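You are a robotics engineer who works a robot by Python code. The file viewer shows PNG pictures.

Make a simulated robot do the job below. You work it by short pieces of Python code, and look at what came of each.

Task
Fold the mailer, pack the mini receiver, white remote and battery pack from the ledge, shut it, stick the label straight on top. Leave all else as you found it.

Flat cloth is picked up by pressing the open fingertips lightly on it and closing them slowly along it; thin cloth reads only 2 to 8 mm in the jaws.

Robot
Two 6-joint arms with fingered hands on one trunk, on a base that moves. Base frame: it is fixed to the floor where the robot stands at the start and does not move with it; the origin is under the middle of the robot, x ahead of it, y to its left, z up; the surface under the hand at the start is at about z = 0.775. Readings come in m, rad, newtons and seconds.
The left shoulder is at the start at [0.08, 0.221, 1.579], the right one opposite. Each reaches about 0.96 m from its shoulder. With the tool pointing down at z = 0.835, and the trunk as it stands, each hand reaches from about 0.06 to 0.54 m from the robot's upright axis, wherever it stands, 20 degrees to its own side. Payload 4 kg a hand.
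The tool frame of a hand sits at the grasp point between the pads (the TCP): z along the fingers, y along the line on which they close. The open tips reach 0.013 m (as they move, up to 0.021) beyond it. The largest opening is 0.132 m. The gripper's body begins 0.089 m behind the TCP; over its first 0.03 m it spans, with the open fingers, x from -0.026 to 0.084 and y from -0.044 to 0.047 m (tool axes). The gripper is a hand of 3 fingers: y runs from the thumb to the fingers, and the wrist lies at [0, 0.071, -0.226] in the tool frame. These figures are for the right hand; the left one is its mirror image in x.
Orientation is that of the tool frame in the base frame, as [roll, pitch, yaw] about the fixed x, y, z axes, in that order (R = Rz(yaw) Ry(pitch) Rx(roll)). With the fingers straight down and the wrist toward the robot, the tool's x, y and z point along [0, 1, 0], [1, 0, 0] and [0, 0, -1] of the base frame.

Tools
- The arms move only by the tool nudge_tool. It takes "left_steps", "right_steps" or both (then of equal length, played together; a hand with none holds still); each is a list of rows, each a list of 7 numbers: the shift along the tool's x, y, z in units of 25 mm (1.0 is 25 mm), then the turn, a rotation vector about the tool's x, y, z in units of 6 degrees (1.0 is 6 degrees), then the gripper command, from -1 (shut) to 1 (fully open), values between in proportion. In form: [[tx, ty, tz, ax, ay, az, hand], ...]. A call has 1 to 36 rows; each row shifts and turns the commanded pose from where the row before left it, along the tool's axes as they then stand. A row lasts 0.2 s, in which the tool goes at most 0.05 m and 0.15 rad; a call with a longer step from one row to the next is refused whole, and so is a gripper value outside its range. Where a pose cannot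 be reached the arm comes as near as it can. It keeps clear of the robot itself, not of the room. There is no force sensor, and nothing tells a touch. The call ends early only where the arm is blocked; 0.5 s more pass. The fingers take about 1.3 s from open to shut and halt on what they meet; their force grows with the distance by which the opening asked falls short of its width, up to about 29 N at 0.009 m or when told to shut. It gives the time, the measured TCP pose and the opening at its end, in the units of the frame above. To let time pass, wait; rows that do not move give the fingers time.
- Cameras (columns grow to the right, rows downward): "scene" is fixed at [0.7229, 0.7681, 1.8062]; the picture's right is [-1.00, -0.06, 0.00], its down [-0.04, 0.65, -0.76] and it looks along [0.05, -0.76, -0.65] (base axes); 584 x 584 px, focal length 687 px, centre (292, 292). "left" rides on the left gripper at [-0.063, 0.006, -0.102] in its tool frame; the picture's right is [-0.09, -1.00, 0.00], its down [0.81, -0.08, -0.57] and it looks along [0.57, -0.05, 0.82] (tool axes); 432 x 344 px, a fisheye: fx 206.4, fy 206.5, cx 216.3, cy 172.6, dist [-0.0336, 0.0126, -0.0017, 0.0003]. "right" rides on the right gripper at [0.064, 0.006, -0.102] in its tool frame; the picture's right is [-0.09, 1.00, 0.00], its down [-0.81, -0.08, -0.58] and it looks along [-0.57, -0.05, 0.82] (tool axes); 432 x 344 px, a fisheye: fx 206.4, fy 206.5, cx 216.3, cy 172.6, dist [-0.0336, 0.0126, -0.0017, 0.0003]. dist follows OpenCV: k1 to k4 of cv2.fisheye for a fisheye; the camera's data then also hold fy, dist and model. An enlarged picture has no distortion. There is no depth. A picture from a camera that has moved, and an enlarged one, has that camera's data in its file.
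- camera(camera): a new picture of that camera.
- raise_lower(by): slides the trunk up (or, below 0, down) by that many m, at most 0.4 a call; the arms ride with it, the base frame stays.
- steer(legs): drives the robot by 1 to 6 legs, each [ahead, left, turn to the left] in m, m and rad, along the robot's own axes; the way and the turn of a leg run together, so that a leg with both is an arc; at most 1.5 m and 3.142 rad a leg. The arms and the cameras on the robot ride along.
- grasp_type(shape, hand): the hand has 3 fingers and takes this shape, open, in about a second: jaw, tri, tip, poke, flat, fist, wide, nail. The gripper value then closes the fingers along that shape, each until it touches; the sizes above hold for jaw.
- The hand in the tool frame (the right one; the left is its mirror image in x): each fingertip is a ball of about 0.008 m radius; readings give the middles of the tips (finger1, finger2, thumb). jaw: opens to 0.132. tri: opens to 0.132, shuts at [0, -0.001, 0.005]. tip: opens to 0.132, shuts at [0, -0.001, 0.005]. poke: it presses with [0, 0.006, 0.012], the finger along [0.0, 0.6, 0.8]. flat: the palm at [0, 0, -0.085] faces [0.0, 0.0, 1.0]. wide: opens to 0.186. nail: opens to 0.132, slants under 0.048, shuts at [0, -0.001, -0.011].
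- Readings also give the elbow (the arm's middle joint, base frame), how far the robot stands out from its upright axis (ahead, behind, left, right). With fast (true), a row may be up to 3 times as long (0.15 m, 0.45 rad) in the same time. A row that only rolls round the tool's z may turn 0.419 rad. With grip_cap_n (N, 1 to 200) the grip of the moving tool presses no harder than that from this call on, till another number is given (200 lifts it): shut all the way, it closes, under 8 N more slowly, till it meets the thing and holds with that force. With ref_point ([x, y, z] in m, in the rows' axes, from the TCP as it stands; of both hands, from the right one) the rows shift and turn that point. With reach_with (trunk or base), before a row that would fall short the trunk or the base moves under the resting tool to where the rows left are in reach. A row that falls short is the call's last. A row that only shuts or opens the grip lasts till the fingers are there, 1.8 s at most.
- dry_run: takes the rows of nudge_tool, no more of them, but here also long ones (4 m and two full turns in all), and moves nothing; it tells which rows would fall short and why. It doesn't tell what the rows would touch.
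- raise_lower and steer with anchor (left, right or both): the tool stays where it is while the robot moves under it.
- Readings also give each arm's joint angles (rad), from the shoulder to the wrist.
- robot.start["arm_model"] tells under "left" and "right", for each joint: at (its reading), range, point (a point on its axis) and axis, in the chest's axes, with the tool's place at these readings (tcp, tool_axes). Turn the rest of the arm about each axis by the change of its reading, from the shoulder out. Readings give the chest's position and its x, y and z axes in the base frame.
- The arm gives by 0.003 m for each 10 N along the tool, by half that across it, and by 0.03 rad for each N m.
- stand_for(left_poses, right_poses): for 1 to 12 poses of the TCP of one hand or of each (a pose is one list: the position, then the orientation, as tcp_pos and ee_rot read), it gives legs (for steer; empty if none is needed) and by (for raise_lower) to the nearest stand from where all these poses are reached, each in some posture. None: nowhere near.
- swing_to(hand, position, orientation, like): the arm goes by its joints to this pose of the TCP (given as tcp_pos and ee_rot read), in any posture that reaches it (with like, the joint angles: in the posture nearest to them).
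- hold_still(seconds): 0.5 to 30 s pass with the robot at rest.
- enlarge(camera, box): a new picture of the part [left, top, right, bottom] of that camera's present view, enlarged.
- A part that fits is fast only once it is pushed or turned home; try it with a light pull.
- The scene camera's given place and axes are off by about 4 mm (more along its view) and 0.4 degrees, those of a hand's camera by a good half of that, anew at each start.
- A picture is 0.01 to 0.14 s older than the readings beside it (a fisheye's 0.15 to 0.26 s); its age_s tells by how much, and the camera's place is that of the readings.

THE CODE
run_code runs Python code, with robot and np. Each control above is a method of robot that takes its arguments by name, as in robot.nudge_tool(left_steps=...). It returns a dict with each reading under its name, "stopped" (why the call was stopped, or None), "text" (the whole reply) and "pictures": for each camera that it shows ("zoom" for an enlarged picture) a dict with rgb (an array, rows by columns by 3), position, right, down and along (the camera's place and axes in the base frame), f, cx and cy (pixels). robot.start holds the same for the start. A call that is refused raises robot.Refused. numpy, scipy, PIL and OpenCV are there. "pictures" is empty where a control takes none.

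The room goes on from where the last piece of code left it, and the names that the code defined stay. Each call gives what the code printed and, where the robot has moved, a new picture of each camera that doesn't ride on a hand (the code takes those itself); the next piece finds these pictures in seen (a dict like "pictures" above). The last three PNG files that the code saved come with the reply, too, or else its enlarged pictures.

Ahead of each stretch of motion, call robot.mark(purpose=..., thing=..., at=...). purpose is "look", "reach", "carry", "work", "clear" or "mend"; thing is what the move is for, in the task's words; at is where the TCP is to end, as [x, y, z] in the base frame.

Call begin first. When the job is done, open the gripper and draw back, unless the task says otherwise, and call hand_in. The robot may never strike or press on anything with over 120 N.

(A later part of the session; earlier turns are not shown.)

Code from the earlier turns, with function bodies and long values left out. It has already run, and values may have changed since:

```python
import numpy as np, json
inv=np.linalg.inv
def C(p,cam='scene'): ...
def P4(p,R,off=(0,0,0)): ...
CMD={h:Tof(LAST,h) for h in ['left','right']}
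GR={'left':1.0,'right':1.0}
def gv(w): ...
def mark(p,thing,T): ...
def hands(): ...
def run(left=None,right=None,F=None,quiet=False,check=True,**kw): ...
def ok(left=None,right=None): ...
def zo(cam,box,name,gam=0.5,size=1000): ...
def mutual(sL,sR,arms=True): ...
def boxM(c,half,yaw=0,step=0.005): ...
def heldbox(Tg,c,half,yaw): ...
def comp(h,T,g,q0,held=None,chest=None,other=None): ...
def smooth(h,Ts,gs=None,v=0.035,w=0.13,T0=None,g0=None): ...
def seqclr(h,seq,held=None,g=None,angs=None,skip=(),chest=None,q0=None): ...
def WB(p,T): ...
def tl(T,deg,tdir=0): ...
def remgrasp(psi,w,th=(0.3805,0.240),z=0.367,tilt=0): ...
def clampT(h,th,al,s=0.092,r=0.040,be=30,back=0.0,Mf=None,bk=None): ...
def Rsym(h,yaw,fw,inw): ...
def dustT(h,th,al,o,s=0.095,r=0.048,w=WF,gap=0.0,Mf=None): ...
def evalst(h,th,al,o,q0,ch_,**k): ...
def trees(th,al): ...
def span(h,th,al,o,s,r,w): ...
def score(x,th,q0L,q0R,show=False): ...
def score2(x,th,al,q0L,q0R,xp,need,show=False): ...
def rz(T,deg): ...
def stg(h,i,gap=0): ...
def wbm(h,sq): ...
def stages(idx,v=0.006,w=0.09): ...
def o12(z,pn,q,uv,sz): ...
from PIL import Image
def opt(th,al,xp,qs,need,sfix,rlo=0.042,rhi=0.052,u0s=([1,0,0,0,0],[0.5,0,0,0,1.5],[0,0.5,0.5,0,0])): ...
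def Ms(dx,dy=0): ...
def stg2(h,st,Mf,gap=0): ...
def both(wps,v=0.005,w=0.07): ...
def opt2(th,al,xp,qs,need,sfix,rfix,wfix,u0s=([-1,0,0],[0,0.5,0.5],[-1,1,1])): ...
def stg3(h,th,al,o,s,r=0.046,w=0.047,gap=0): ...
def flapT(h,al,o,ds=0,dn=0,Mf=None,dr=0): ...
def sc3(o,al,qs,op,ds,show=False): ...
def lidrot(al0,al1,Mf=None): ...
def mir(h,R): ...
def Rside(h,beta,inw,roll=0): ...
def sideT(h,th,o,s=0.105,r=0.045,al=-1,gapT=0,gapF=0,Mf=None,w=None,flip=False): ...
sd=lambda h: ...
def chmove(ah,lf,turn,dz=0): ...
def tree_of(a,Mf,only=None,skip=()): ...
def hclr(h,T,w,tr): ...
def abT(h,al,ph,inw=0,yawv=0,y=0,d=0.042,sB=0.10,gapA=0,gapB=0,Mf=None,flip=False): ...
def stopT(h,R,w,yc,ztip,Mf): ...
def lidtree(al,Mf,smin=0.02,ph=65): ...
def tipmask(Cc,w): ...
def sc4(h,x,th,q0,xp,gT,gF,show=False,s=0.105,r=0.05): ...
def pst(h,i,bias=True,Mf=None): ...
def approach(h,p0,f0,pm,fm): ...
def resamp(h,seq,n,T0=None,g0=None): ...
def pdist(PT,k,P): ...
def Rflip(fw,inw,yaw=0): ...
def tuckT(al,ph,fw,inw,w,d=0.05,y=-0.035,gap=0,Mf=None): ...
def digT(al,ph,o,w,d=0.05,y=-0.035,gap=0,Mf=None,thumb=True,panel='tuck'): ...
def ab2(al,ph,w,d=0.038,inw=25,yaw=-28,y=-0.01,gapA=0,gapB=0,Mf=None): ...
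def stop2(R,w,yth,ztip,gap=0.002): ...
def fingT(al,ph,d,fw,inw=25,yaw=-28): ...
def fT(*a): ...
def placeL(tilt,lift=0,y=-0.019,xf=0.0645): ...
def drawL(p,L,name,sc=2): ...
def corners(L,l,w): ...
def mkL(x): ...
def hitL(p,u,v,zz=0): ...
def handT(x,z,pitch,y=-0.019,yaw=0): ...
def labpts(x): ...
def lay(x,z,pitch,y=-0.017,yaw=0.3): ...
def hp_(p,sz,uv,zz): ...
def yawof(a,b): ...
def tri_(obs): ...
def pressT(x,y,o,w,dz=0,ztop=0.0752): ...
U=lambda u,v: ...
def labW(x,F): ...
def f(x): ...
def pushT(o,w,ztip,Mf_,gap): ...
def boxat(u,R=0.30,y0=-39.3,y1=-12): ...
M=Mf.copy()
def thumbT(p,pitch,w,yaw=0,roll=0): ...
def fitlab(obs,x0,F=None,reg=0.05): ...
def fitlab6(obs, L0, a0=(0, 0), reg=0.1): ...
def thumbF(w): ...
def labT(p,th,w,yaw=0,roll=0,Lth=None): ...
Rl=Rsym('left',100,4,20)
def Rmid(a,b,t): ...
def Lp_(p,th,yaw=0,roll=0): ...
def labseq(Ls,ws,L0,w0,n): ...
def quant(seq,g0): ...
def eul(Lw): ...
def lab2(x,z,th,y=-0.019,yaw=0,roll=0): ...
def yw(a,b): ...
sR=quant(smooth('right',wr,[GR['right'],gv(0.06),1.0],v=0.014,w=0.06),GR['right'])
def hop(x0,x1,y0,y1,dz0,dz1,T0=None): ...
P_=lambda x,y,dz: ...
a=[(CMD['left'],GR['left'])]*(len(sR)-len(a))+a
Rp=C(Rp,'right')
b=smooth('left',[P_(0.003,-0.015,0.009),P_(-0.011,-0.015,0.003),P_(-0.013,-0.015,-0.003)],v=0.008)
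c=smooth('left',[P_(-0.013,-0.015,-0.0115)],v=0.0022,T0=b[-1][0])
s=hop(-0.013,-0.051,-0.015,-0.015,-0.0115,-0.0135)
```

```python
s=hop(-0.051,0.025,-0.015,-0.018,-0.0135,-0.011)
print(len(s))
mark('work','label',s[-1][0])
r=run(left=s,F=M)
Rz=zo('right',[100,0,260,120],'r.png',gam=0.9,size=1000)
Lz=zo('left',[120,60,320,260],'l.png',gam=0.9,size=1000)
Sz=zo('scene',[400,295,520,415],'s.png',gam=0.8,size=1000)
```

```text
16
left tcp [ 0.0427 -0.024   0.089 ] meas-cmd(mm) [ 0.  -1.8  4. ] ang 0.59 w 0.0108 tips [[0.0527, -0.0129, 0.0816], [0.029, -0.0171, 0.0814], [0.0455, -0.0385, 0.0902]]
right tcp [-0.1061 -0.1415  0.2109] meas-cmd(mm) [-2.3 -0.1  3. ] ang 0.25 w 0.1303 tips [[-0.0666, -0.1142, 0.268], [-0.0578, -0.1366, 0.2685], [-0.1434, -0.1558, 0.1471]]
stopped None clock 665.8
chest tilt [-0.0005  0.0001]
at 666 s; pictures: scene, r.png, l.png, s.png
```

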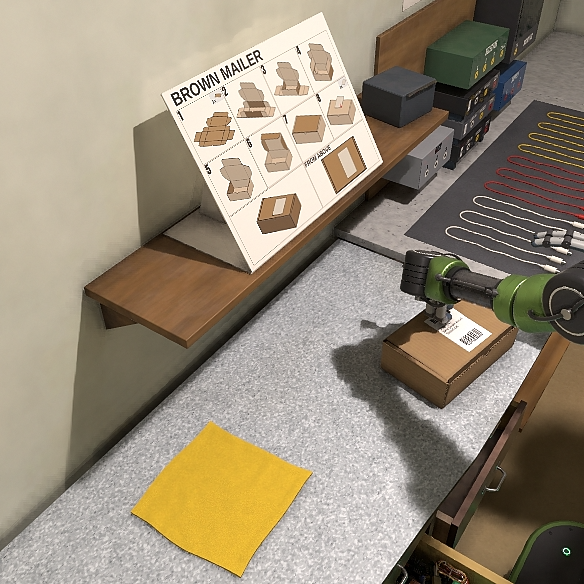

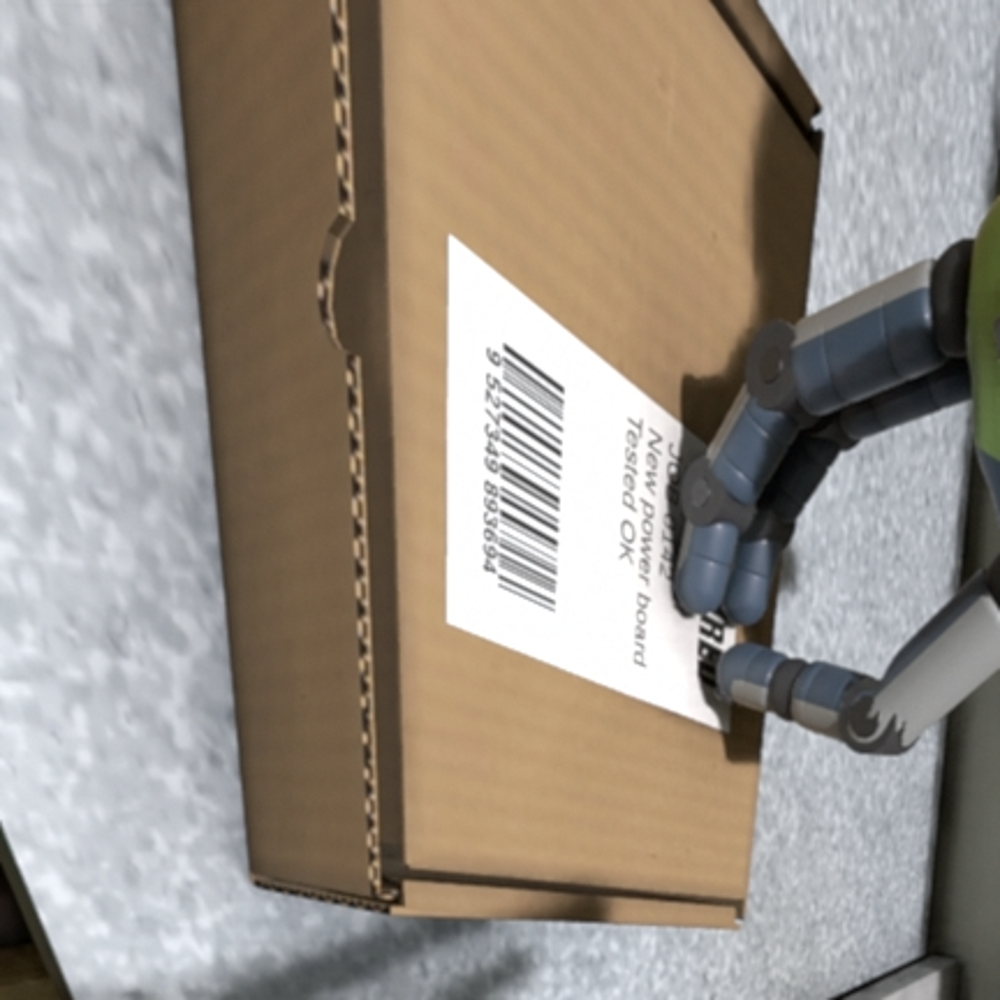

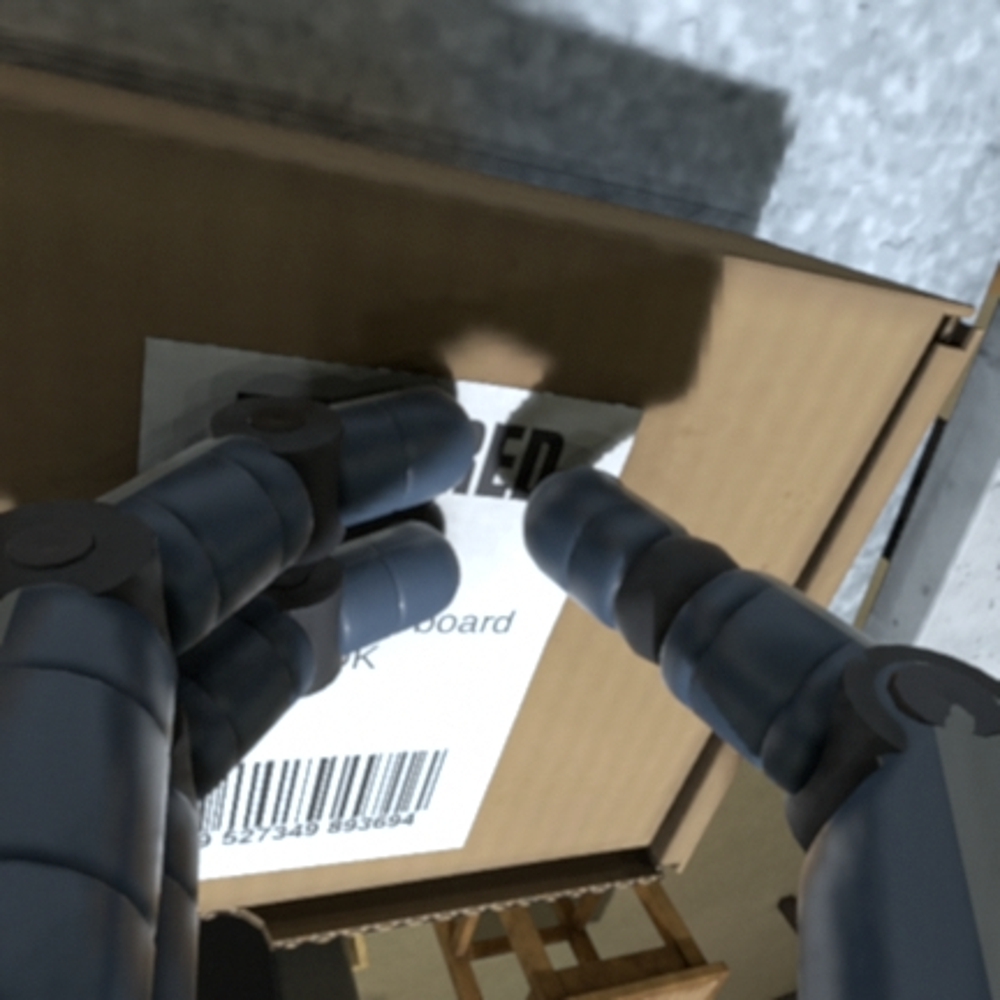

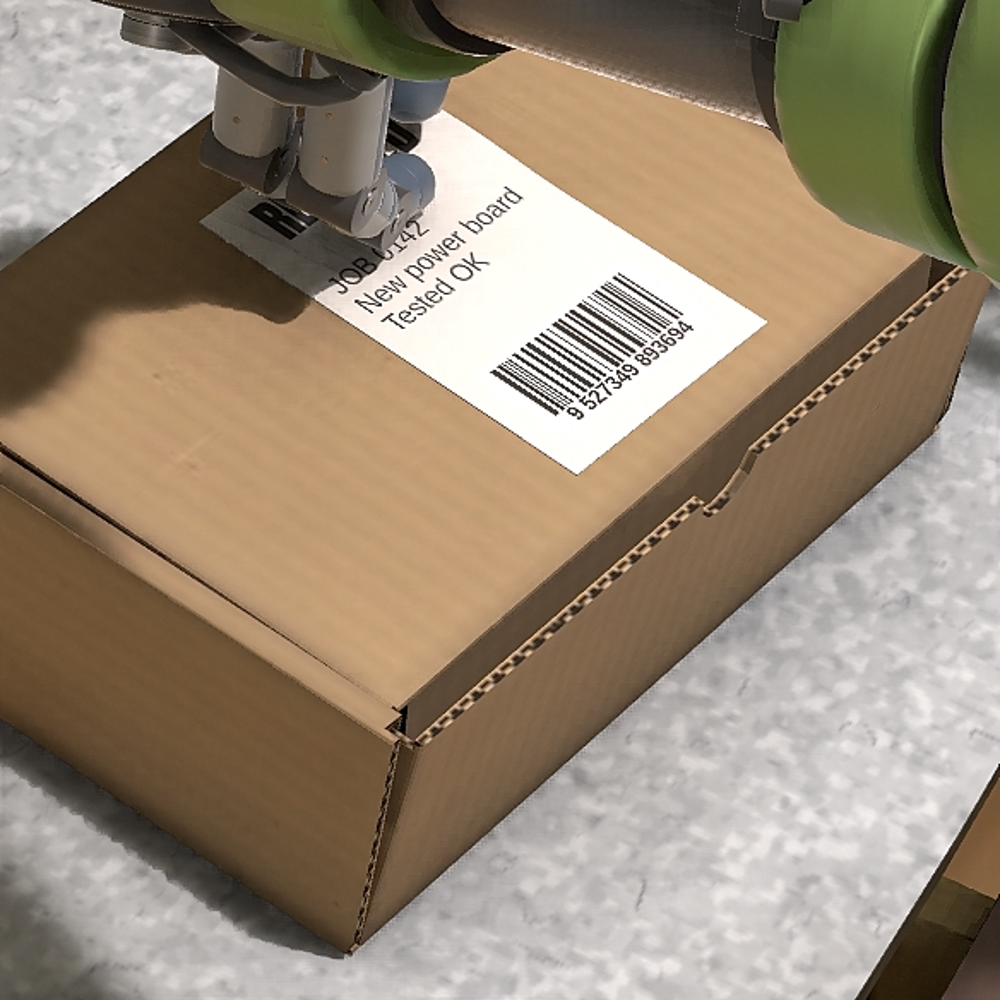

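```python
a=smooth('left',[P_(0.025,-0.018,-0.003)],v=0.004)
LE=M@P4([-0.10,0.18,0.18],Rsym('left',95,14,10))
b=smooth('left',[P_(0.022,-0.012,0.02),M@P4([0.0,0.05,0.165],Rmid(Rl,(inv(M)@LE)[:3,:3],0.4)),LE],[GR['left'],gv(0.06),1.0],v=0.024,w=0.08,T0=a[-1][0])
s=quant(a+b,GR['left'])
seqclr('left',s);print(mutual(s,[(CMD['right'],GR['right'])]))
if ok(s):
    mark('clear','mailer',LE)
    r=run(left=s,F=M)
    Rz=zo('right',[95,0,255,125],'r.png',gam=0.9,size=1000)
    Lp,Rp=hands();Lp=C(Lp,'left');Image.fromarray(Lp['rgb']).resize((864,688),Image.BICUBIC).save('l.png')
    Sz=zo('scene',[370,270,530,430],'s.png',gam=0.8,size=1000)
```

```text
left 14 rows; max err 0.0000 margins [1.52 1.02 0.5  1.69 0.37 1.41] maxstep 0.16 q_end [ 0.08 -0.13  0.    1.8   0.92 -1.64  1.36]
['lid 0', 'lid 0', 'lid 22', 'lid 38', 'lid 50', 'lid 59', 'lid 65', 'spL 65', 'spL 69', 'spL 79', 'spL 92', 'outL 108', 'front 109', 'front 110']
[129, 127, 122, 121, 120, 119, 122, 129, 140, 153, 169, 187, 202, 215]
['every row is in reach']
left tcp [-0.1016  0.1758  0.1844] meas-cmd(mm) [-1.6 -4.2  4.4] ang 0.58 w 0.1317 tips [[-0.0915, 0.248, 0.1669], [-0.1143, 0.2466, 0.1637], [-0.0978, 0.1022, 0.1939]]
right tcp [-0.1061 -0.1415  0.2111] meas-cmd(mm) [-2.3 -0.1  3.2] ang 0.25 w 0.1303 tips [[-0.0666, -0.1142, 0.2682], [-0.0578, -0.1366, 0.2687], [-0.1434, -0.1558, 0.1473]]
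stopped None clock 669.3
chest tilt [-0.0006  0.0001]
at 669 s; pictures: scene, r.png, l.png, s.png
```

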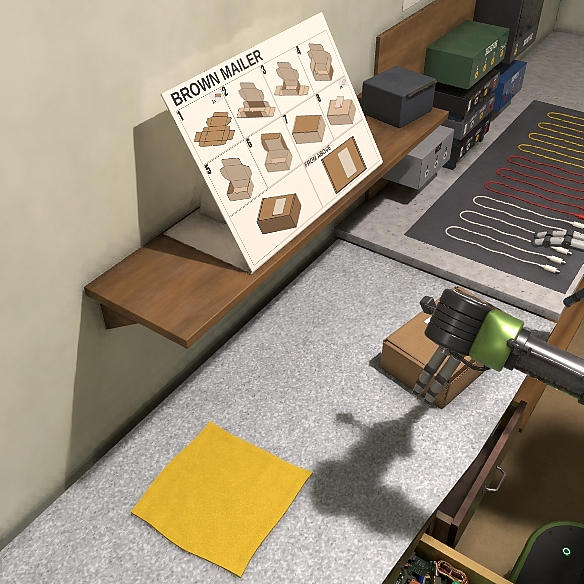

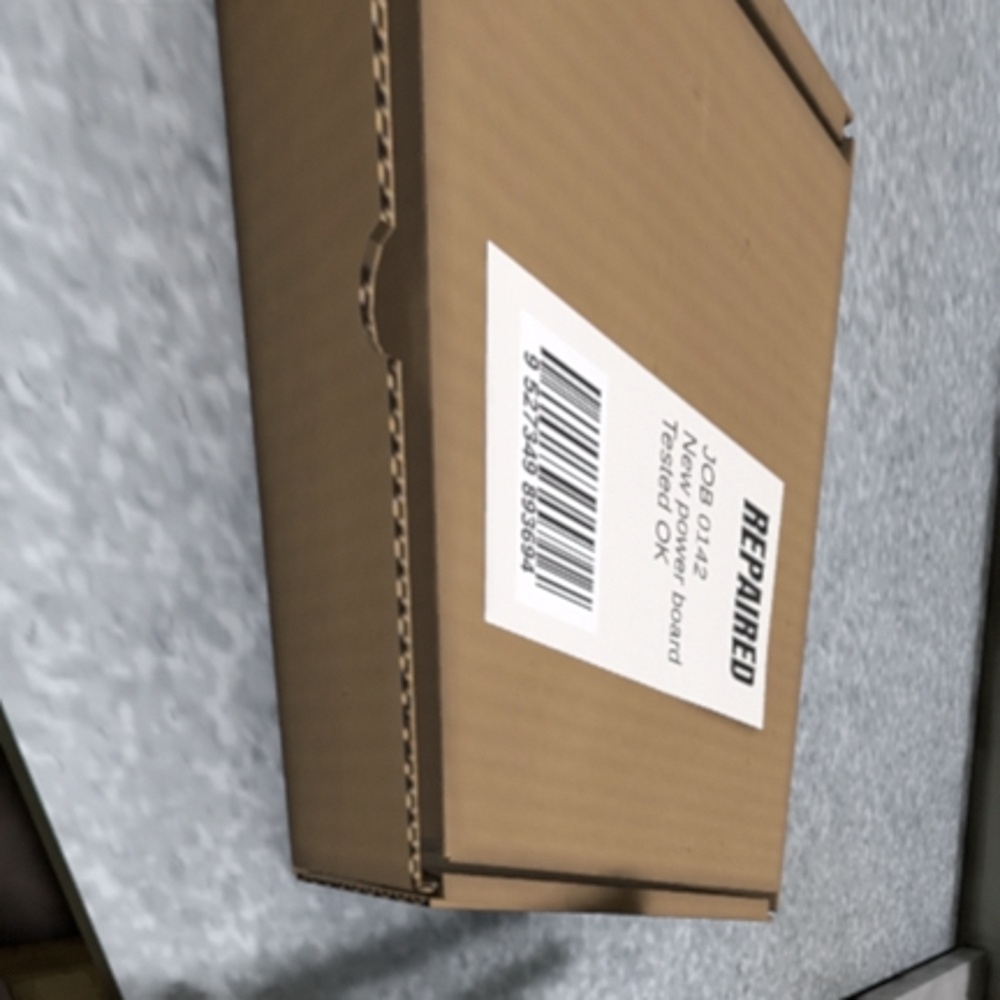

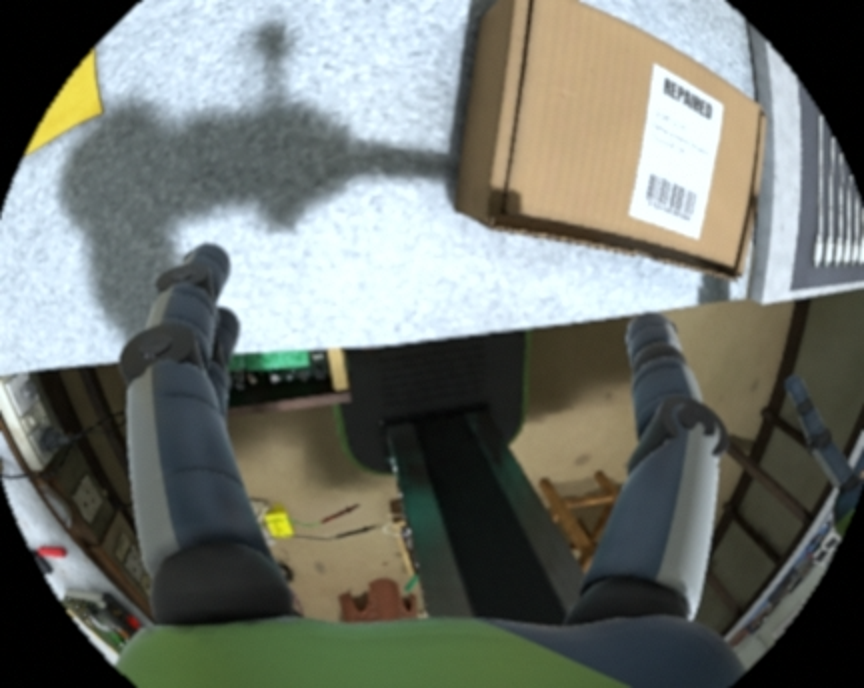

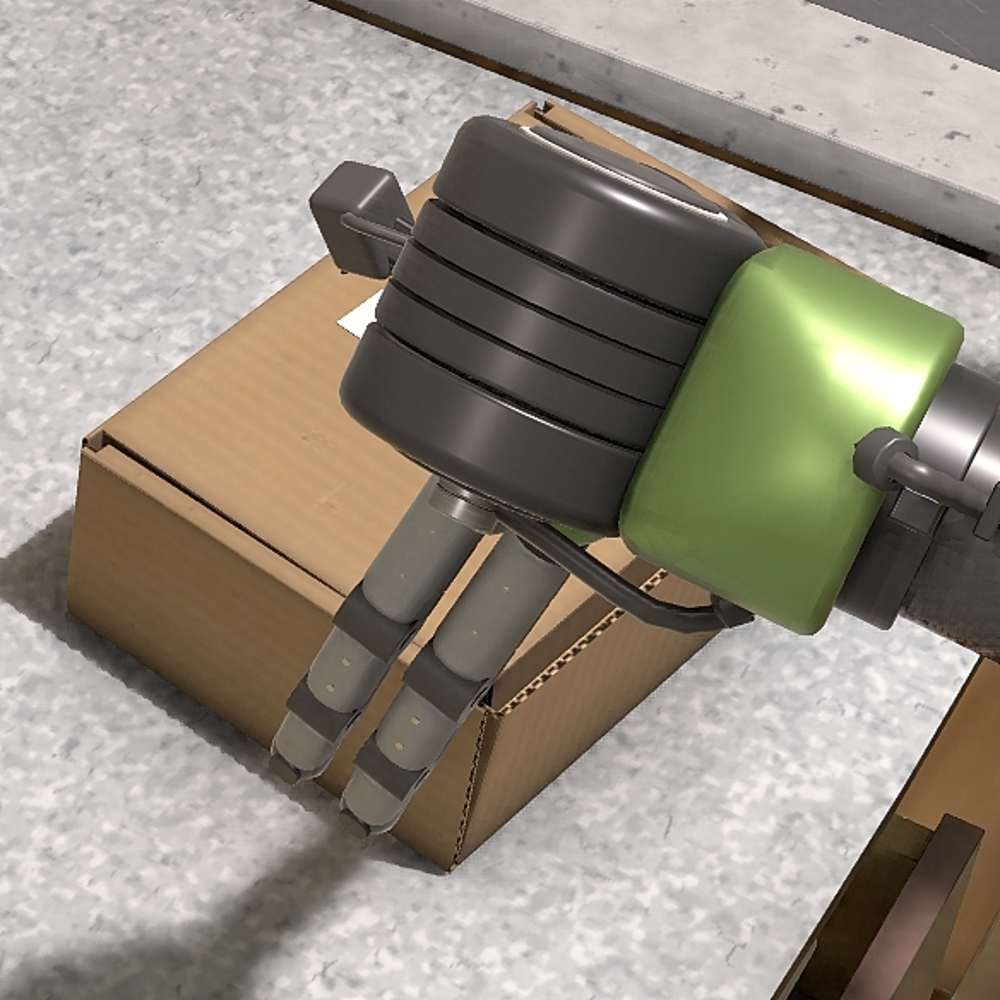

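```python
for nm,p,u1,u2 in (('near R',Rz,(489,239),(485,620)),('lidfront R',Rz,(421,0),(444,850)),('far R',Rz,(784,482),(762,729)),('back R',Rz,(853,145),(778,900)),('side R',Rz,(762,729),(485,620)),('lidside R',Rz,(776,890),(447,857))):
    a=hp_(p,1000,u1,0.0745);b=hp_(p,1000,u2,0.0745);print(nm,a,b,yw(a,b),np.linalg.norm(a-b).round(4))
Rz1=zo('right',[180,45,225,80],'r.png',gam=0.9,size=1000)
Lz=zo('left',[295,15,385,135],'l.png',gam=1.2,size=1000)
s0=robot.start['pictures']['scene']['rgb'];s1=robot.camera(camera='scene')['pictures']['scene']['rgb']
Image.fromarray(np.concatenate([s0,s1],1)).resize((1752,876),Image.BICUBIC).save('s.png')
```

```text
near R [-0.0559  0.0175  0.0745] [-0.058  -0.0567  0.0745] -1.62 0.0742
lidfront R [-0.0709  0.0452  0.0745] [-0.071  -0.1123  0.0745] -0.04 0.1575
far R [0.0587 0.0171 0.0745] [ 0.0588 -0.058   0.0745] 0.08 0.0751
back R [0.0789 0.1136 0.0745] [ 0.0797 -0.1173  0.0745] 0.2 0.2309
side R [ 0.0588 -0.058   0.0745] [-0.058  -0.0567  0.0745] -90.64 0.1168
lidside R [ 0.0776 -0.1135  0.0745] [-0.0702 -0.1139  0.0745] -89.84 0.1478
at 669 s; pictures: r.png, l.png, s.png
```

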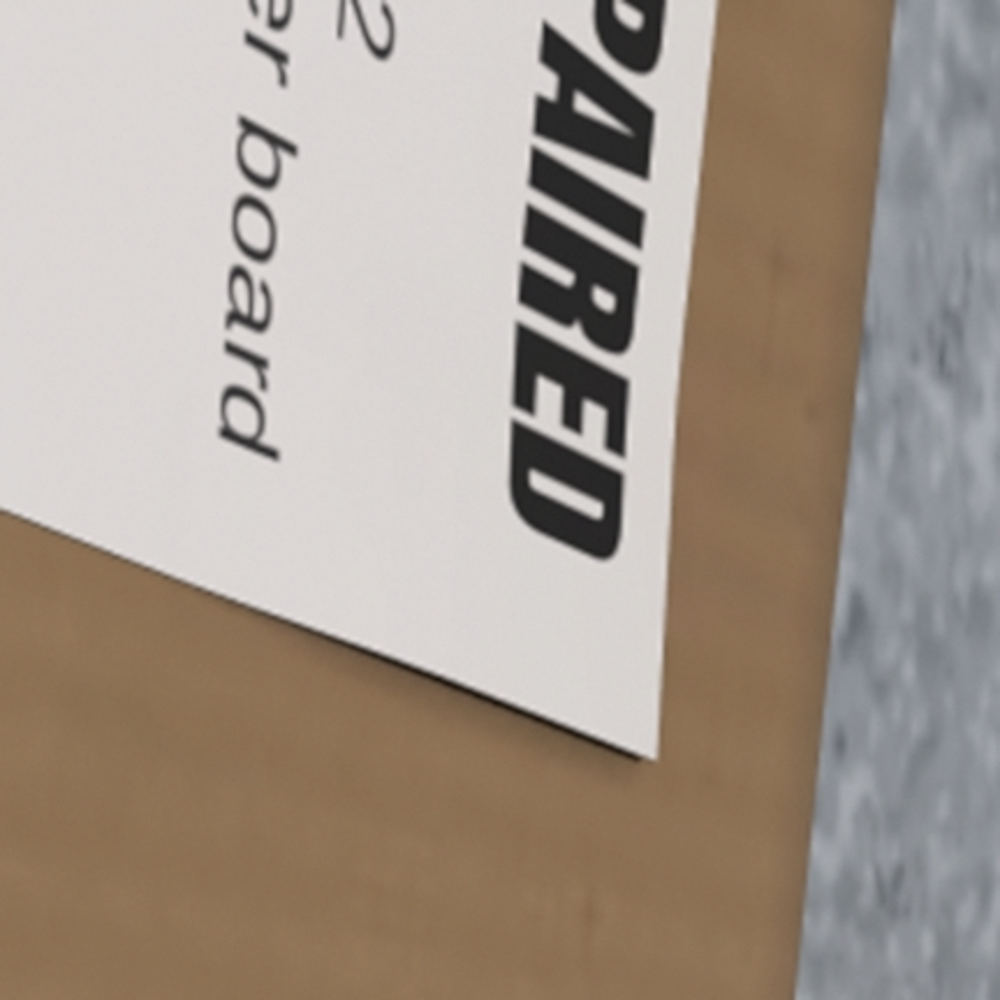

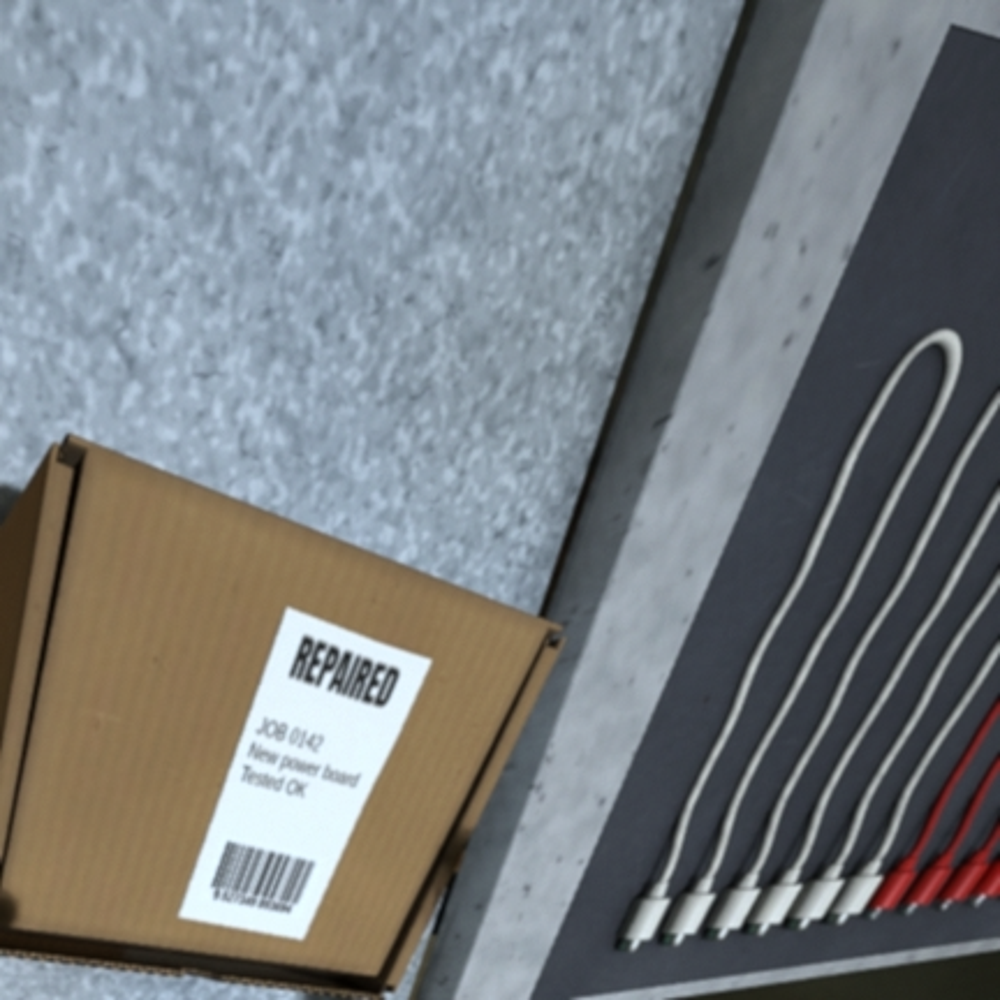

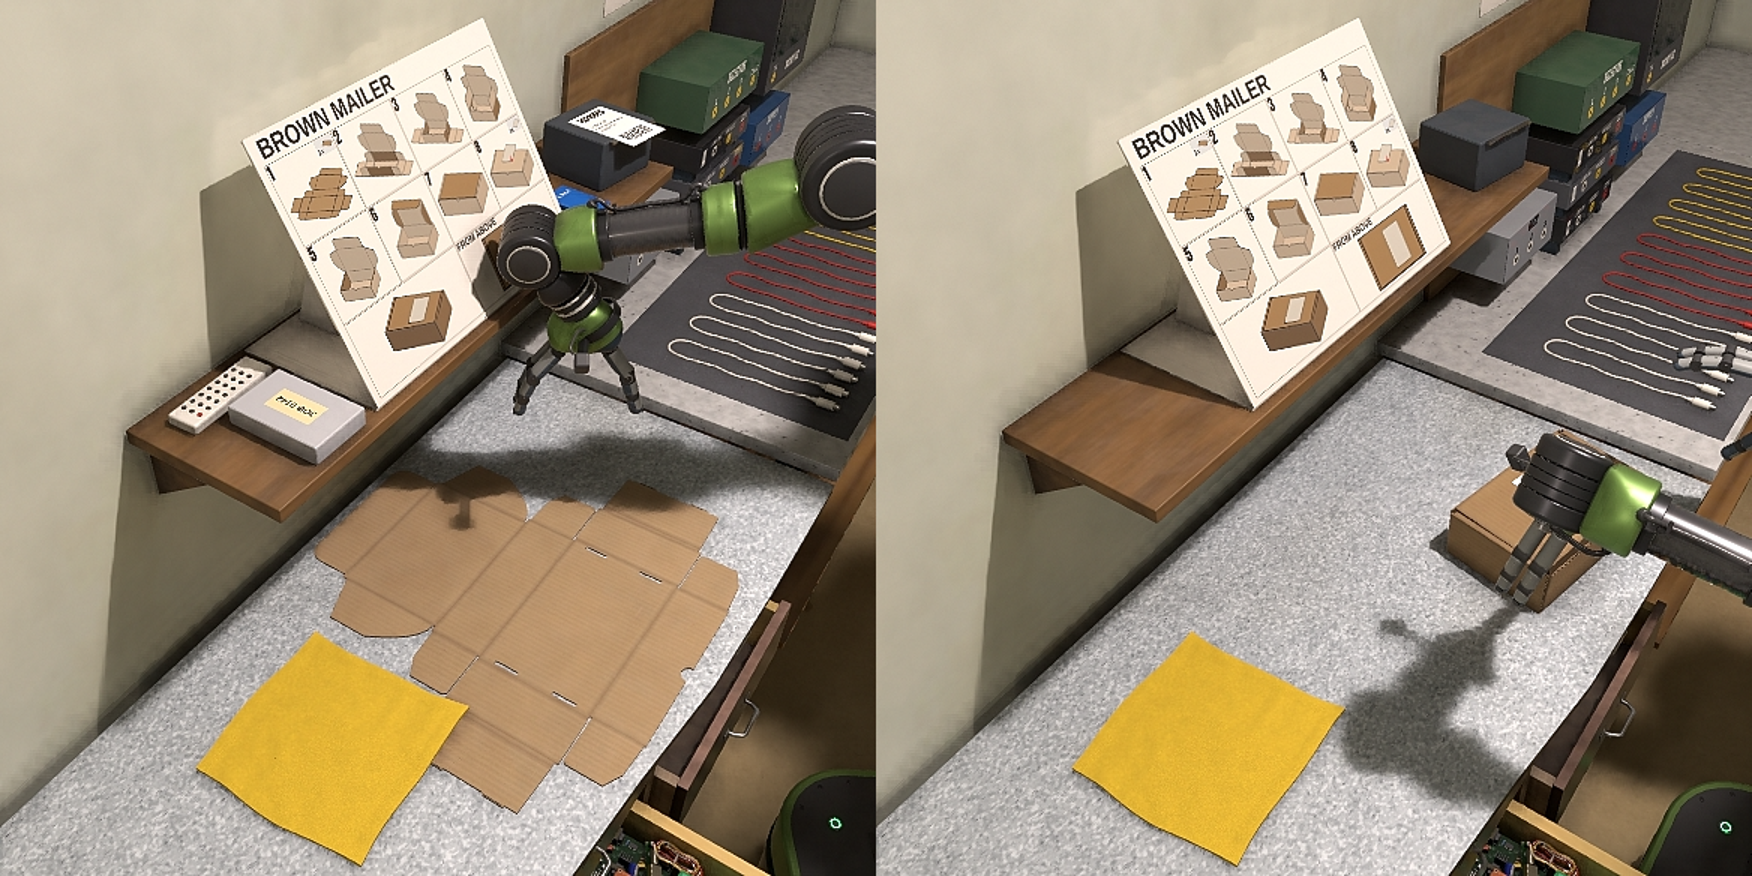

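```python
b=smooth('left',[M@P4([0.0,0.035,0.165],Rmid(Rl,(inv(M)@LE)[:3,:3],0.35)),P_(0.024,-0.04,0.022),P_(0.026,-0.047,-0.001)],[gv(0.05),gv(0.01),gv(0.01)],v=0.024,w=0.08)
c=smooth('left',[P_(0.026,-0.047,-0.0115)],v=0.0022,T0=b[-1][0],g0=gv(0.01))
s=quant(b+c,GR['left'])
seqclr('left',s);print(mutual(s,[(CMD['right'],GR['right'])]),[round(g,2) for _,g in s])
if ok(s):
    mark('work','label',s[-1][0])
    r=run(left=s,F=M)
    Rz1=zo('right',[180,45,235,90],'r.png',gam=0.9,size=1000)
    Lz=zo('left',[100,60,320,280],'l.png',gam=0.9,size=1000)
    Sz=zo('scene',[415,290,505,380],'s.png',gam=0.8,size=1000)
```

```text
left 18 rows; max err 0.0000 margins [1.46 1.05 0.42 1.66 0.41 1.39] maxstep 0.17 q_end [-0.41  0.49  0.    0.64  1.2  -1.05  1.33]
['front 108', 'outL 107', 'outL 91', 'outL 78', 'outL 69', 'inL 68', 'lid 67', 'lid 64', 'lid 58', 'lid 50', 'lid 39', 'lid 24', 'lid 2', 'lid 0', 'lid 0', 'lid 0', 'lid -2', 'lid -4']
[202, 186, 167, 151, 136, 124, 115, 110, 108, 107, 102, 102, 104, 105, 106, 107, 107, 108] [0.84, 0.69, 0.53, 0.36, 0.2, 0.03, -0.15, -0.31, -0.44, -0.56, -0.7, -0.85, -0.85, -0.85, -0.85, -0.85, -0.85, -0.85]
['every row is in reach']
left tcp [ 0.0439 -0.0553  0.0897] meas-cmd(mm) [ 0.2 -4.1  5.2] ang 0.50 w 0.0098 tips [[0.055, -0.0439, 0.0818], [0.0304, -0.0481, 0.0819], [0.0468, -0.0696, 0.0908]]
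right tcp [-0.1062 -0.1416  0.211 ] meas-cmd(mm) [-2.4 -0.2  3.1] ang 0.25 w 0.1303 tips [[-0.0667, -0.1143, 0.2681], [-0.0579, -0.1367, 0.2686], [-0.1435, -0.1559, 0.1472]]
stopped None clock 673.5
chest tilt [-0.0004  0.0002]
at 674 s; pictures: scene, r.png, l.png, s.png
```

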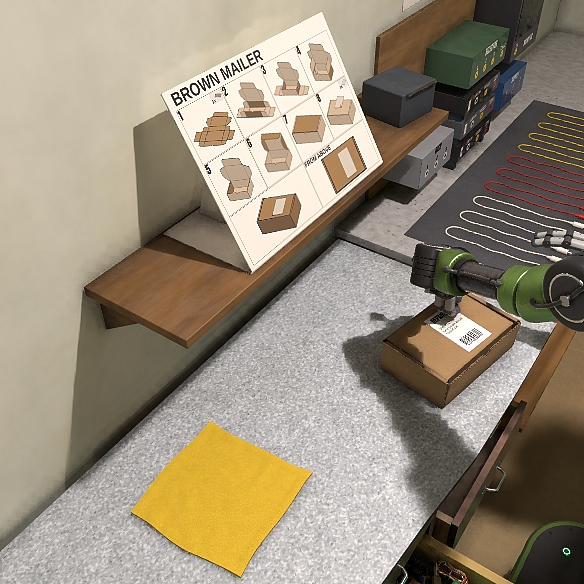

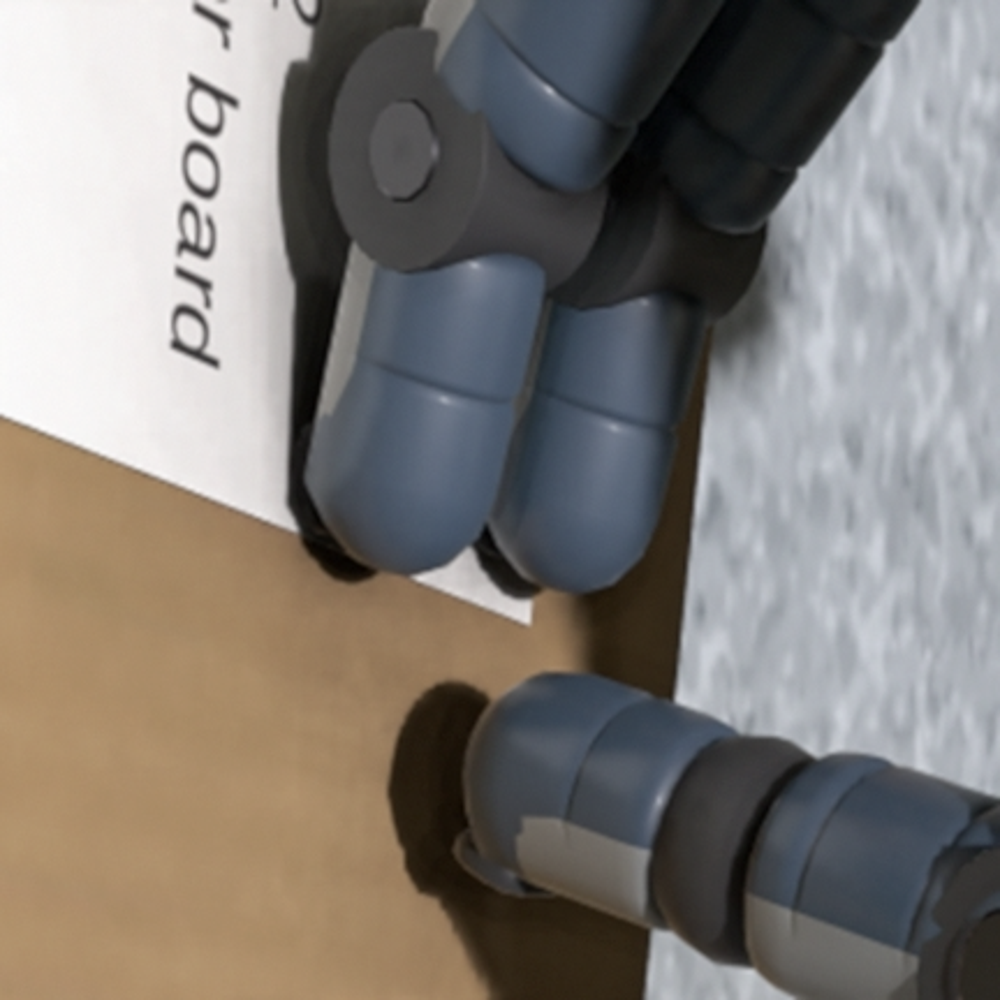

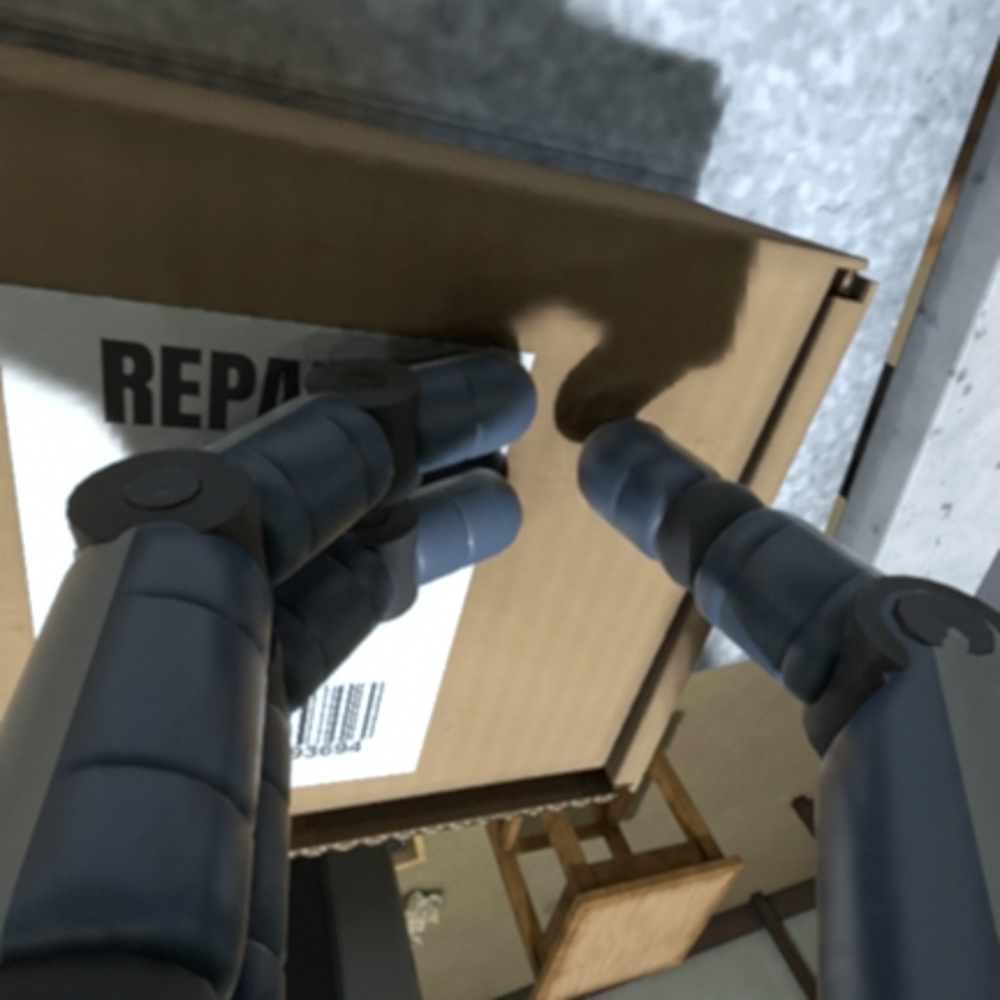

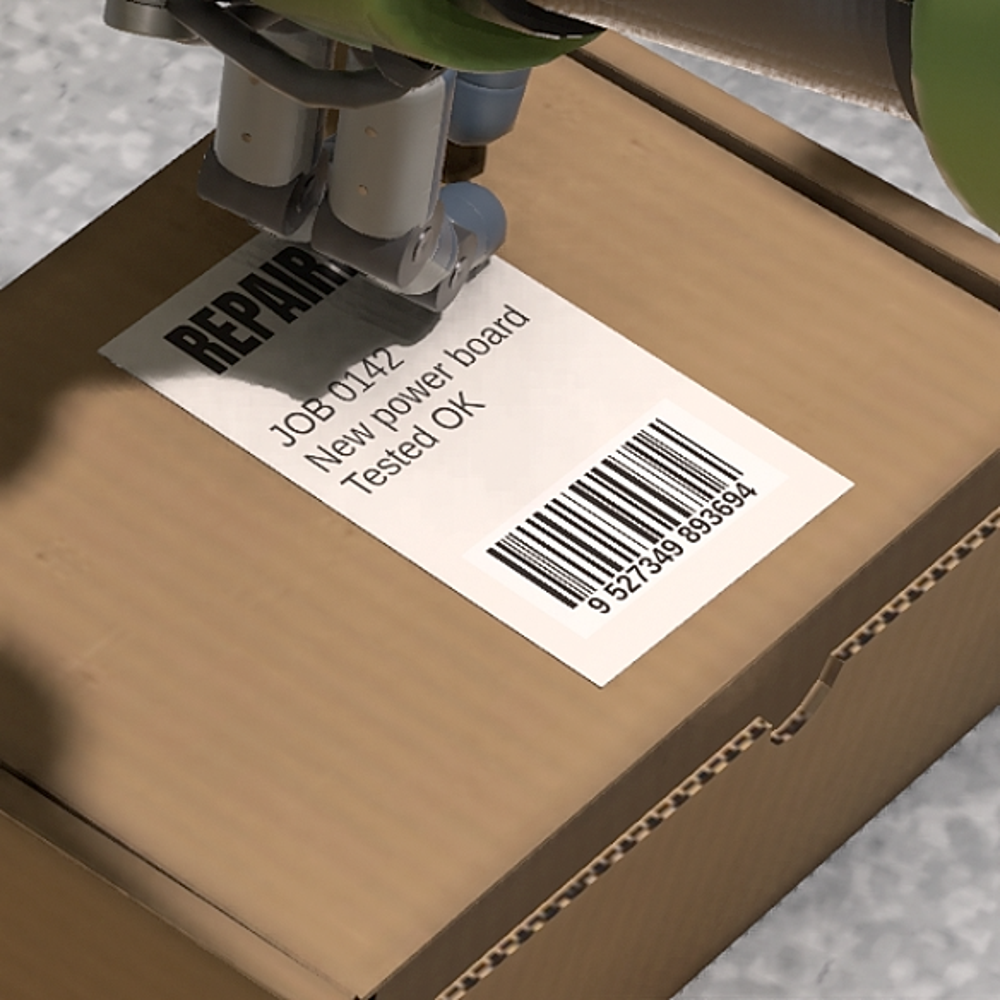

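```python
a=smooth('left',[P_(0.026,-0.047,-0.003)],v=0.004)
LE=M@P4([-0.18,0.19,0.18],Rsym('left',95,20,10))
b=smooth('left',[P_(0.022,-0.04,0.02),M@P4([-0.02,0.03,0.165],Rmid(Rl,(inv(M)@LE)[:3,:3],0.4)),LE],[GR['left'],gv(0.055),1.0],v=0.028,w=0.08,T0=a[-1][0])
s=quant(a+b,GR['left'])
seqclr('left',s);print(mutual(s,[(CMD['right'],GR['right'])]))
if ok(s):
    mark('clear','mailer',LE)
    r=run(left=s,F=M)
    robot.hold_still(seconds=1.0)
    Rz1=zo('right',[175,30,230,85],'r.png',gam=0.9,size=1000)
    Rz=zo('right',[95,0,255,125],'r2.png',gam=0.9,size=1000)
    Sz=zo('scene',[370,270,530,430],'s.png',gam=0.8,size=1000)
```

```text
left 16 rows; max err 0.0000 margins [1.46 0.77 0.44 1.67 0.34 1.4 ] maxstep 0.22 q_end [ 0.24 -0.38  0.    1.99  0.95 -1.67  1.14]
['lid -1', 'lid 0', 'lid 0', 'lid 25', 'lid 41', 'lid 53', 'lid 61', 'lid 65', 'lid 68', 'spL 67', 'outL 74', 'outL 90', 'outL 108', 'front 120', 'front 131', 'front 143']
[107, 106, 105, 102, 97, 98, 94, 97, 108, 123, 142, 164, 176, 186, 199, 212]
['every row is in reach']
left tcp [-0.1804  0.1866  0.1838] meas-cmd(mm) [-0.4 -3.4  3.8] ang 0.31 w 0.1319 tips [[-0.1691, 0.2586, 0.1687], [-0.1911, 0.2576, 0.1605], [-0.1776, 0.1123, 0.1942]]
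right tcp [-0.1064 -0.1416  0.2112] meas-cmd(mm) [-2.6 -0.2  3.3] ang 0.25 w 0.1303 tips [[-0.0669, -0.1144, 0.2683], [-0.0581, -0.1367, 0.2688], [-0.1437, -0.156, 0.1474]]
stopped None clock 677.4
chest tilt [-0.0002  0.0001]
at 678 s; pictures: scene, r.png, r2.png, s.png
```

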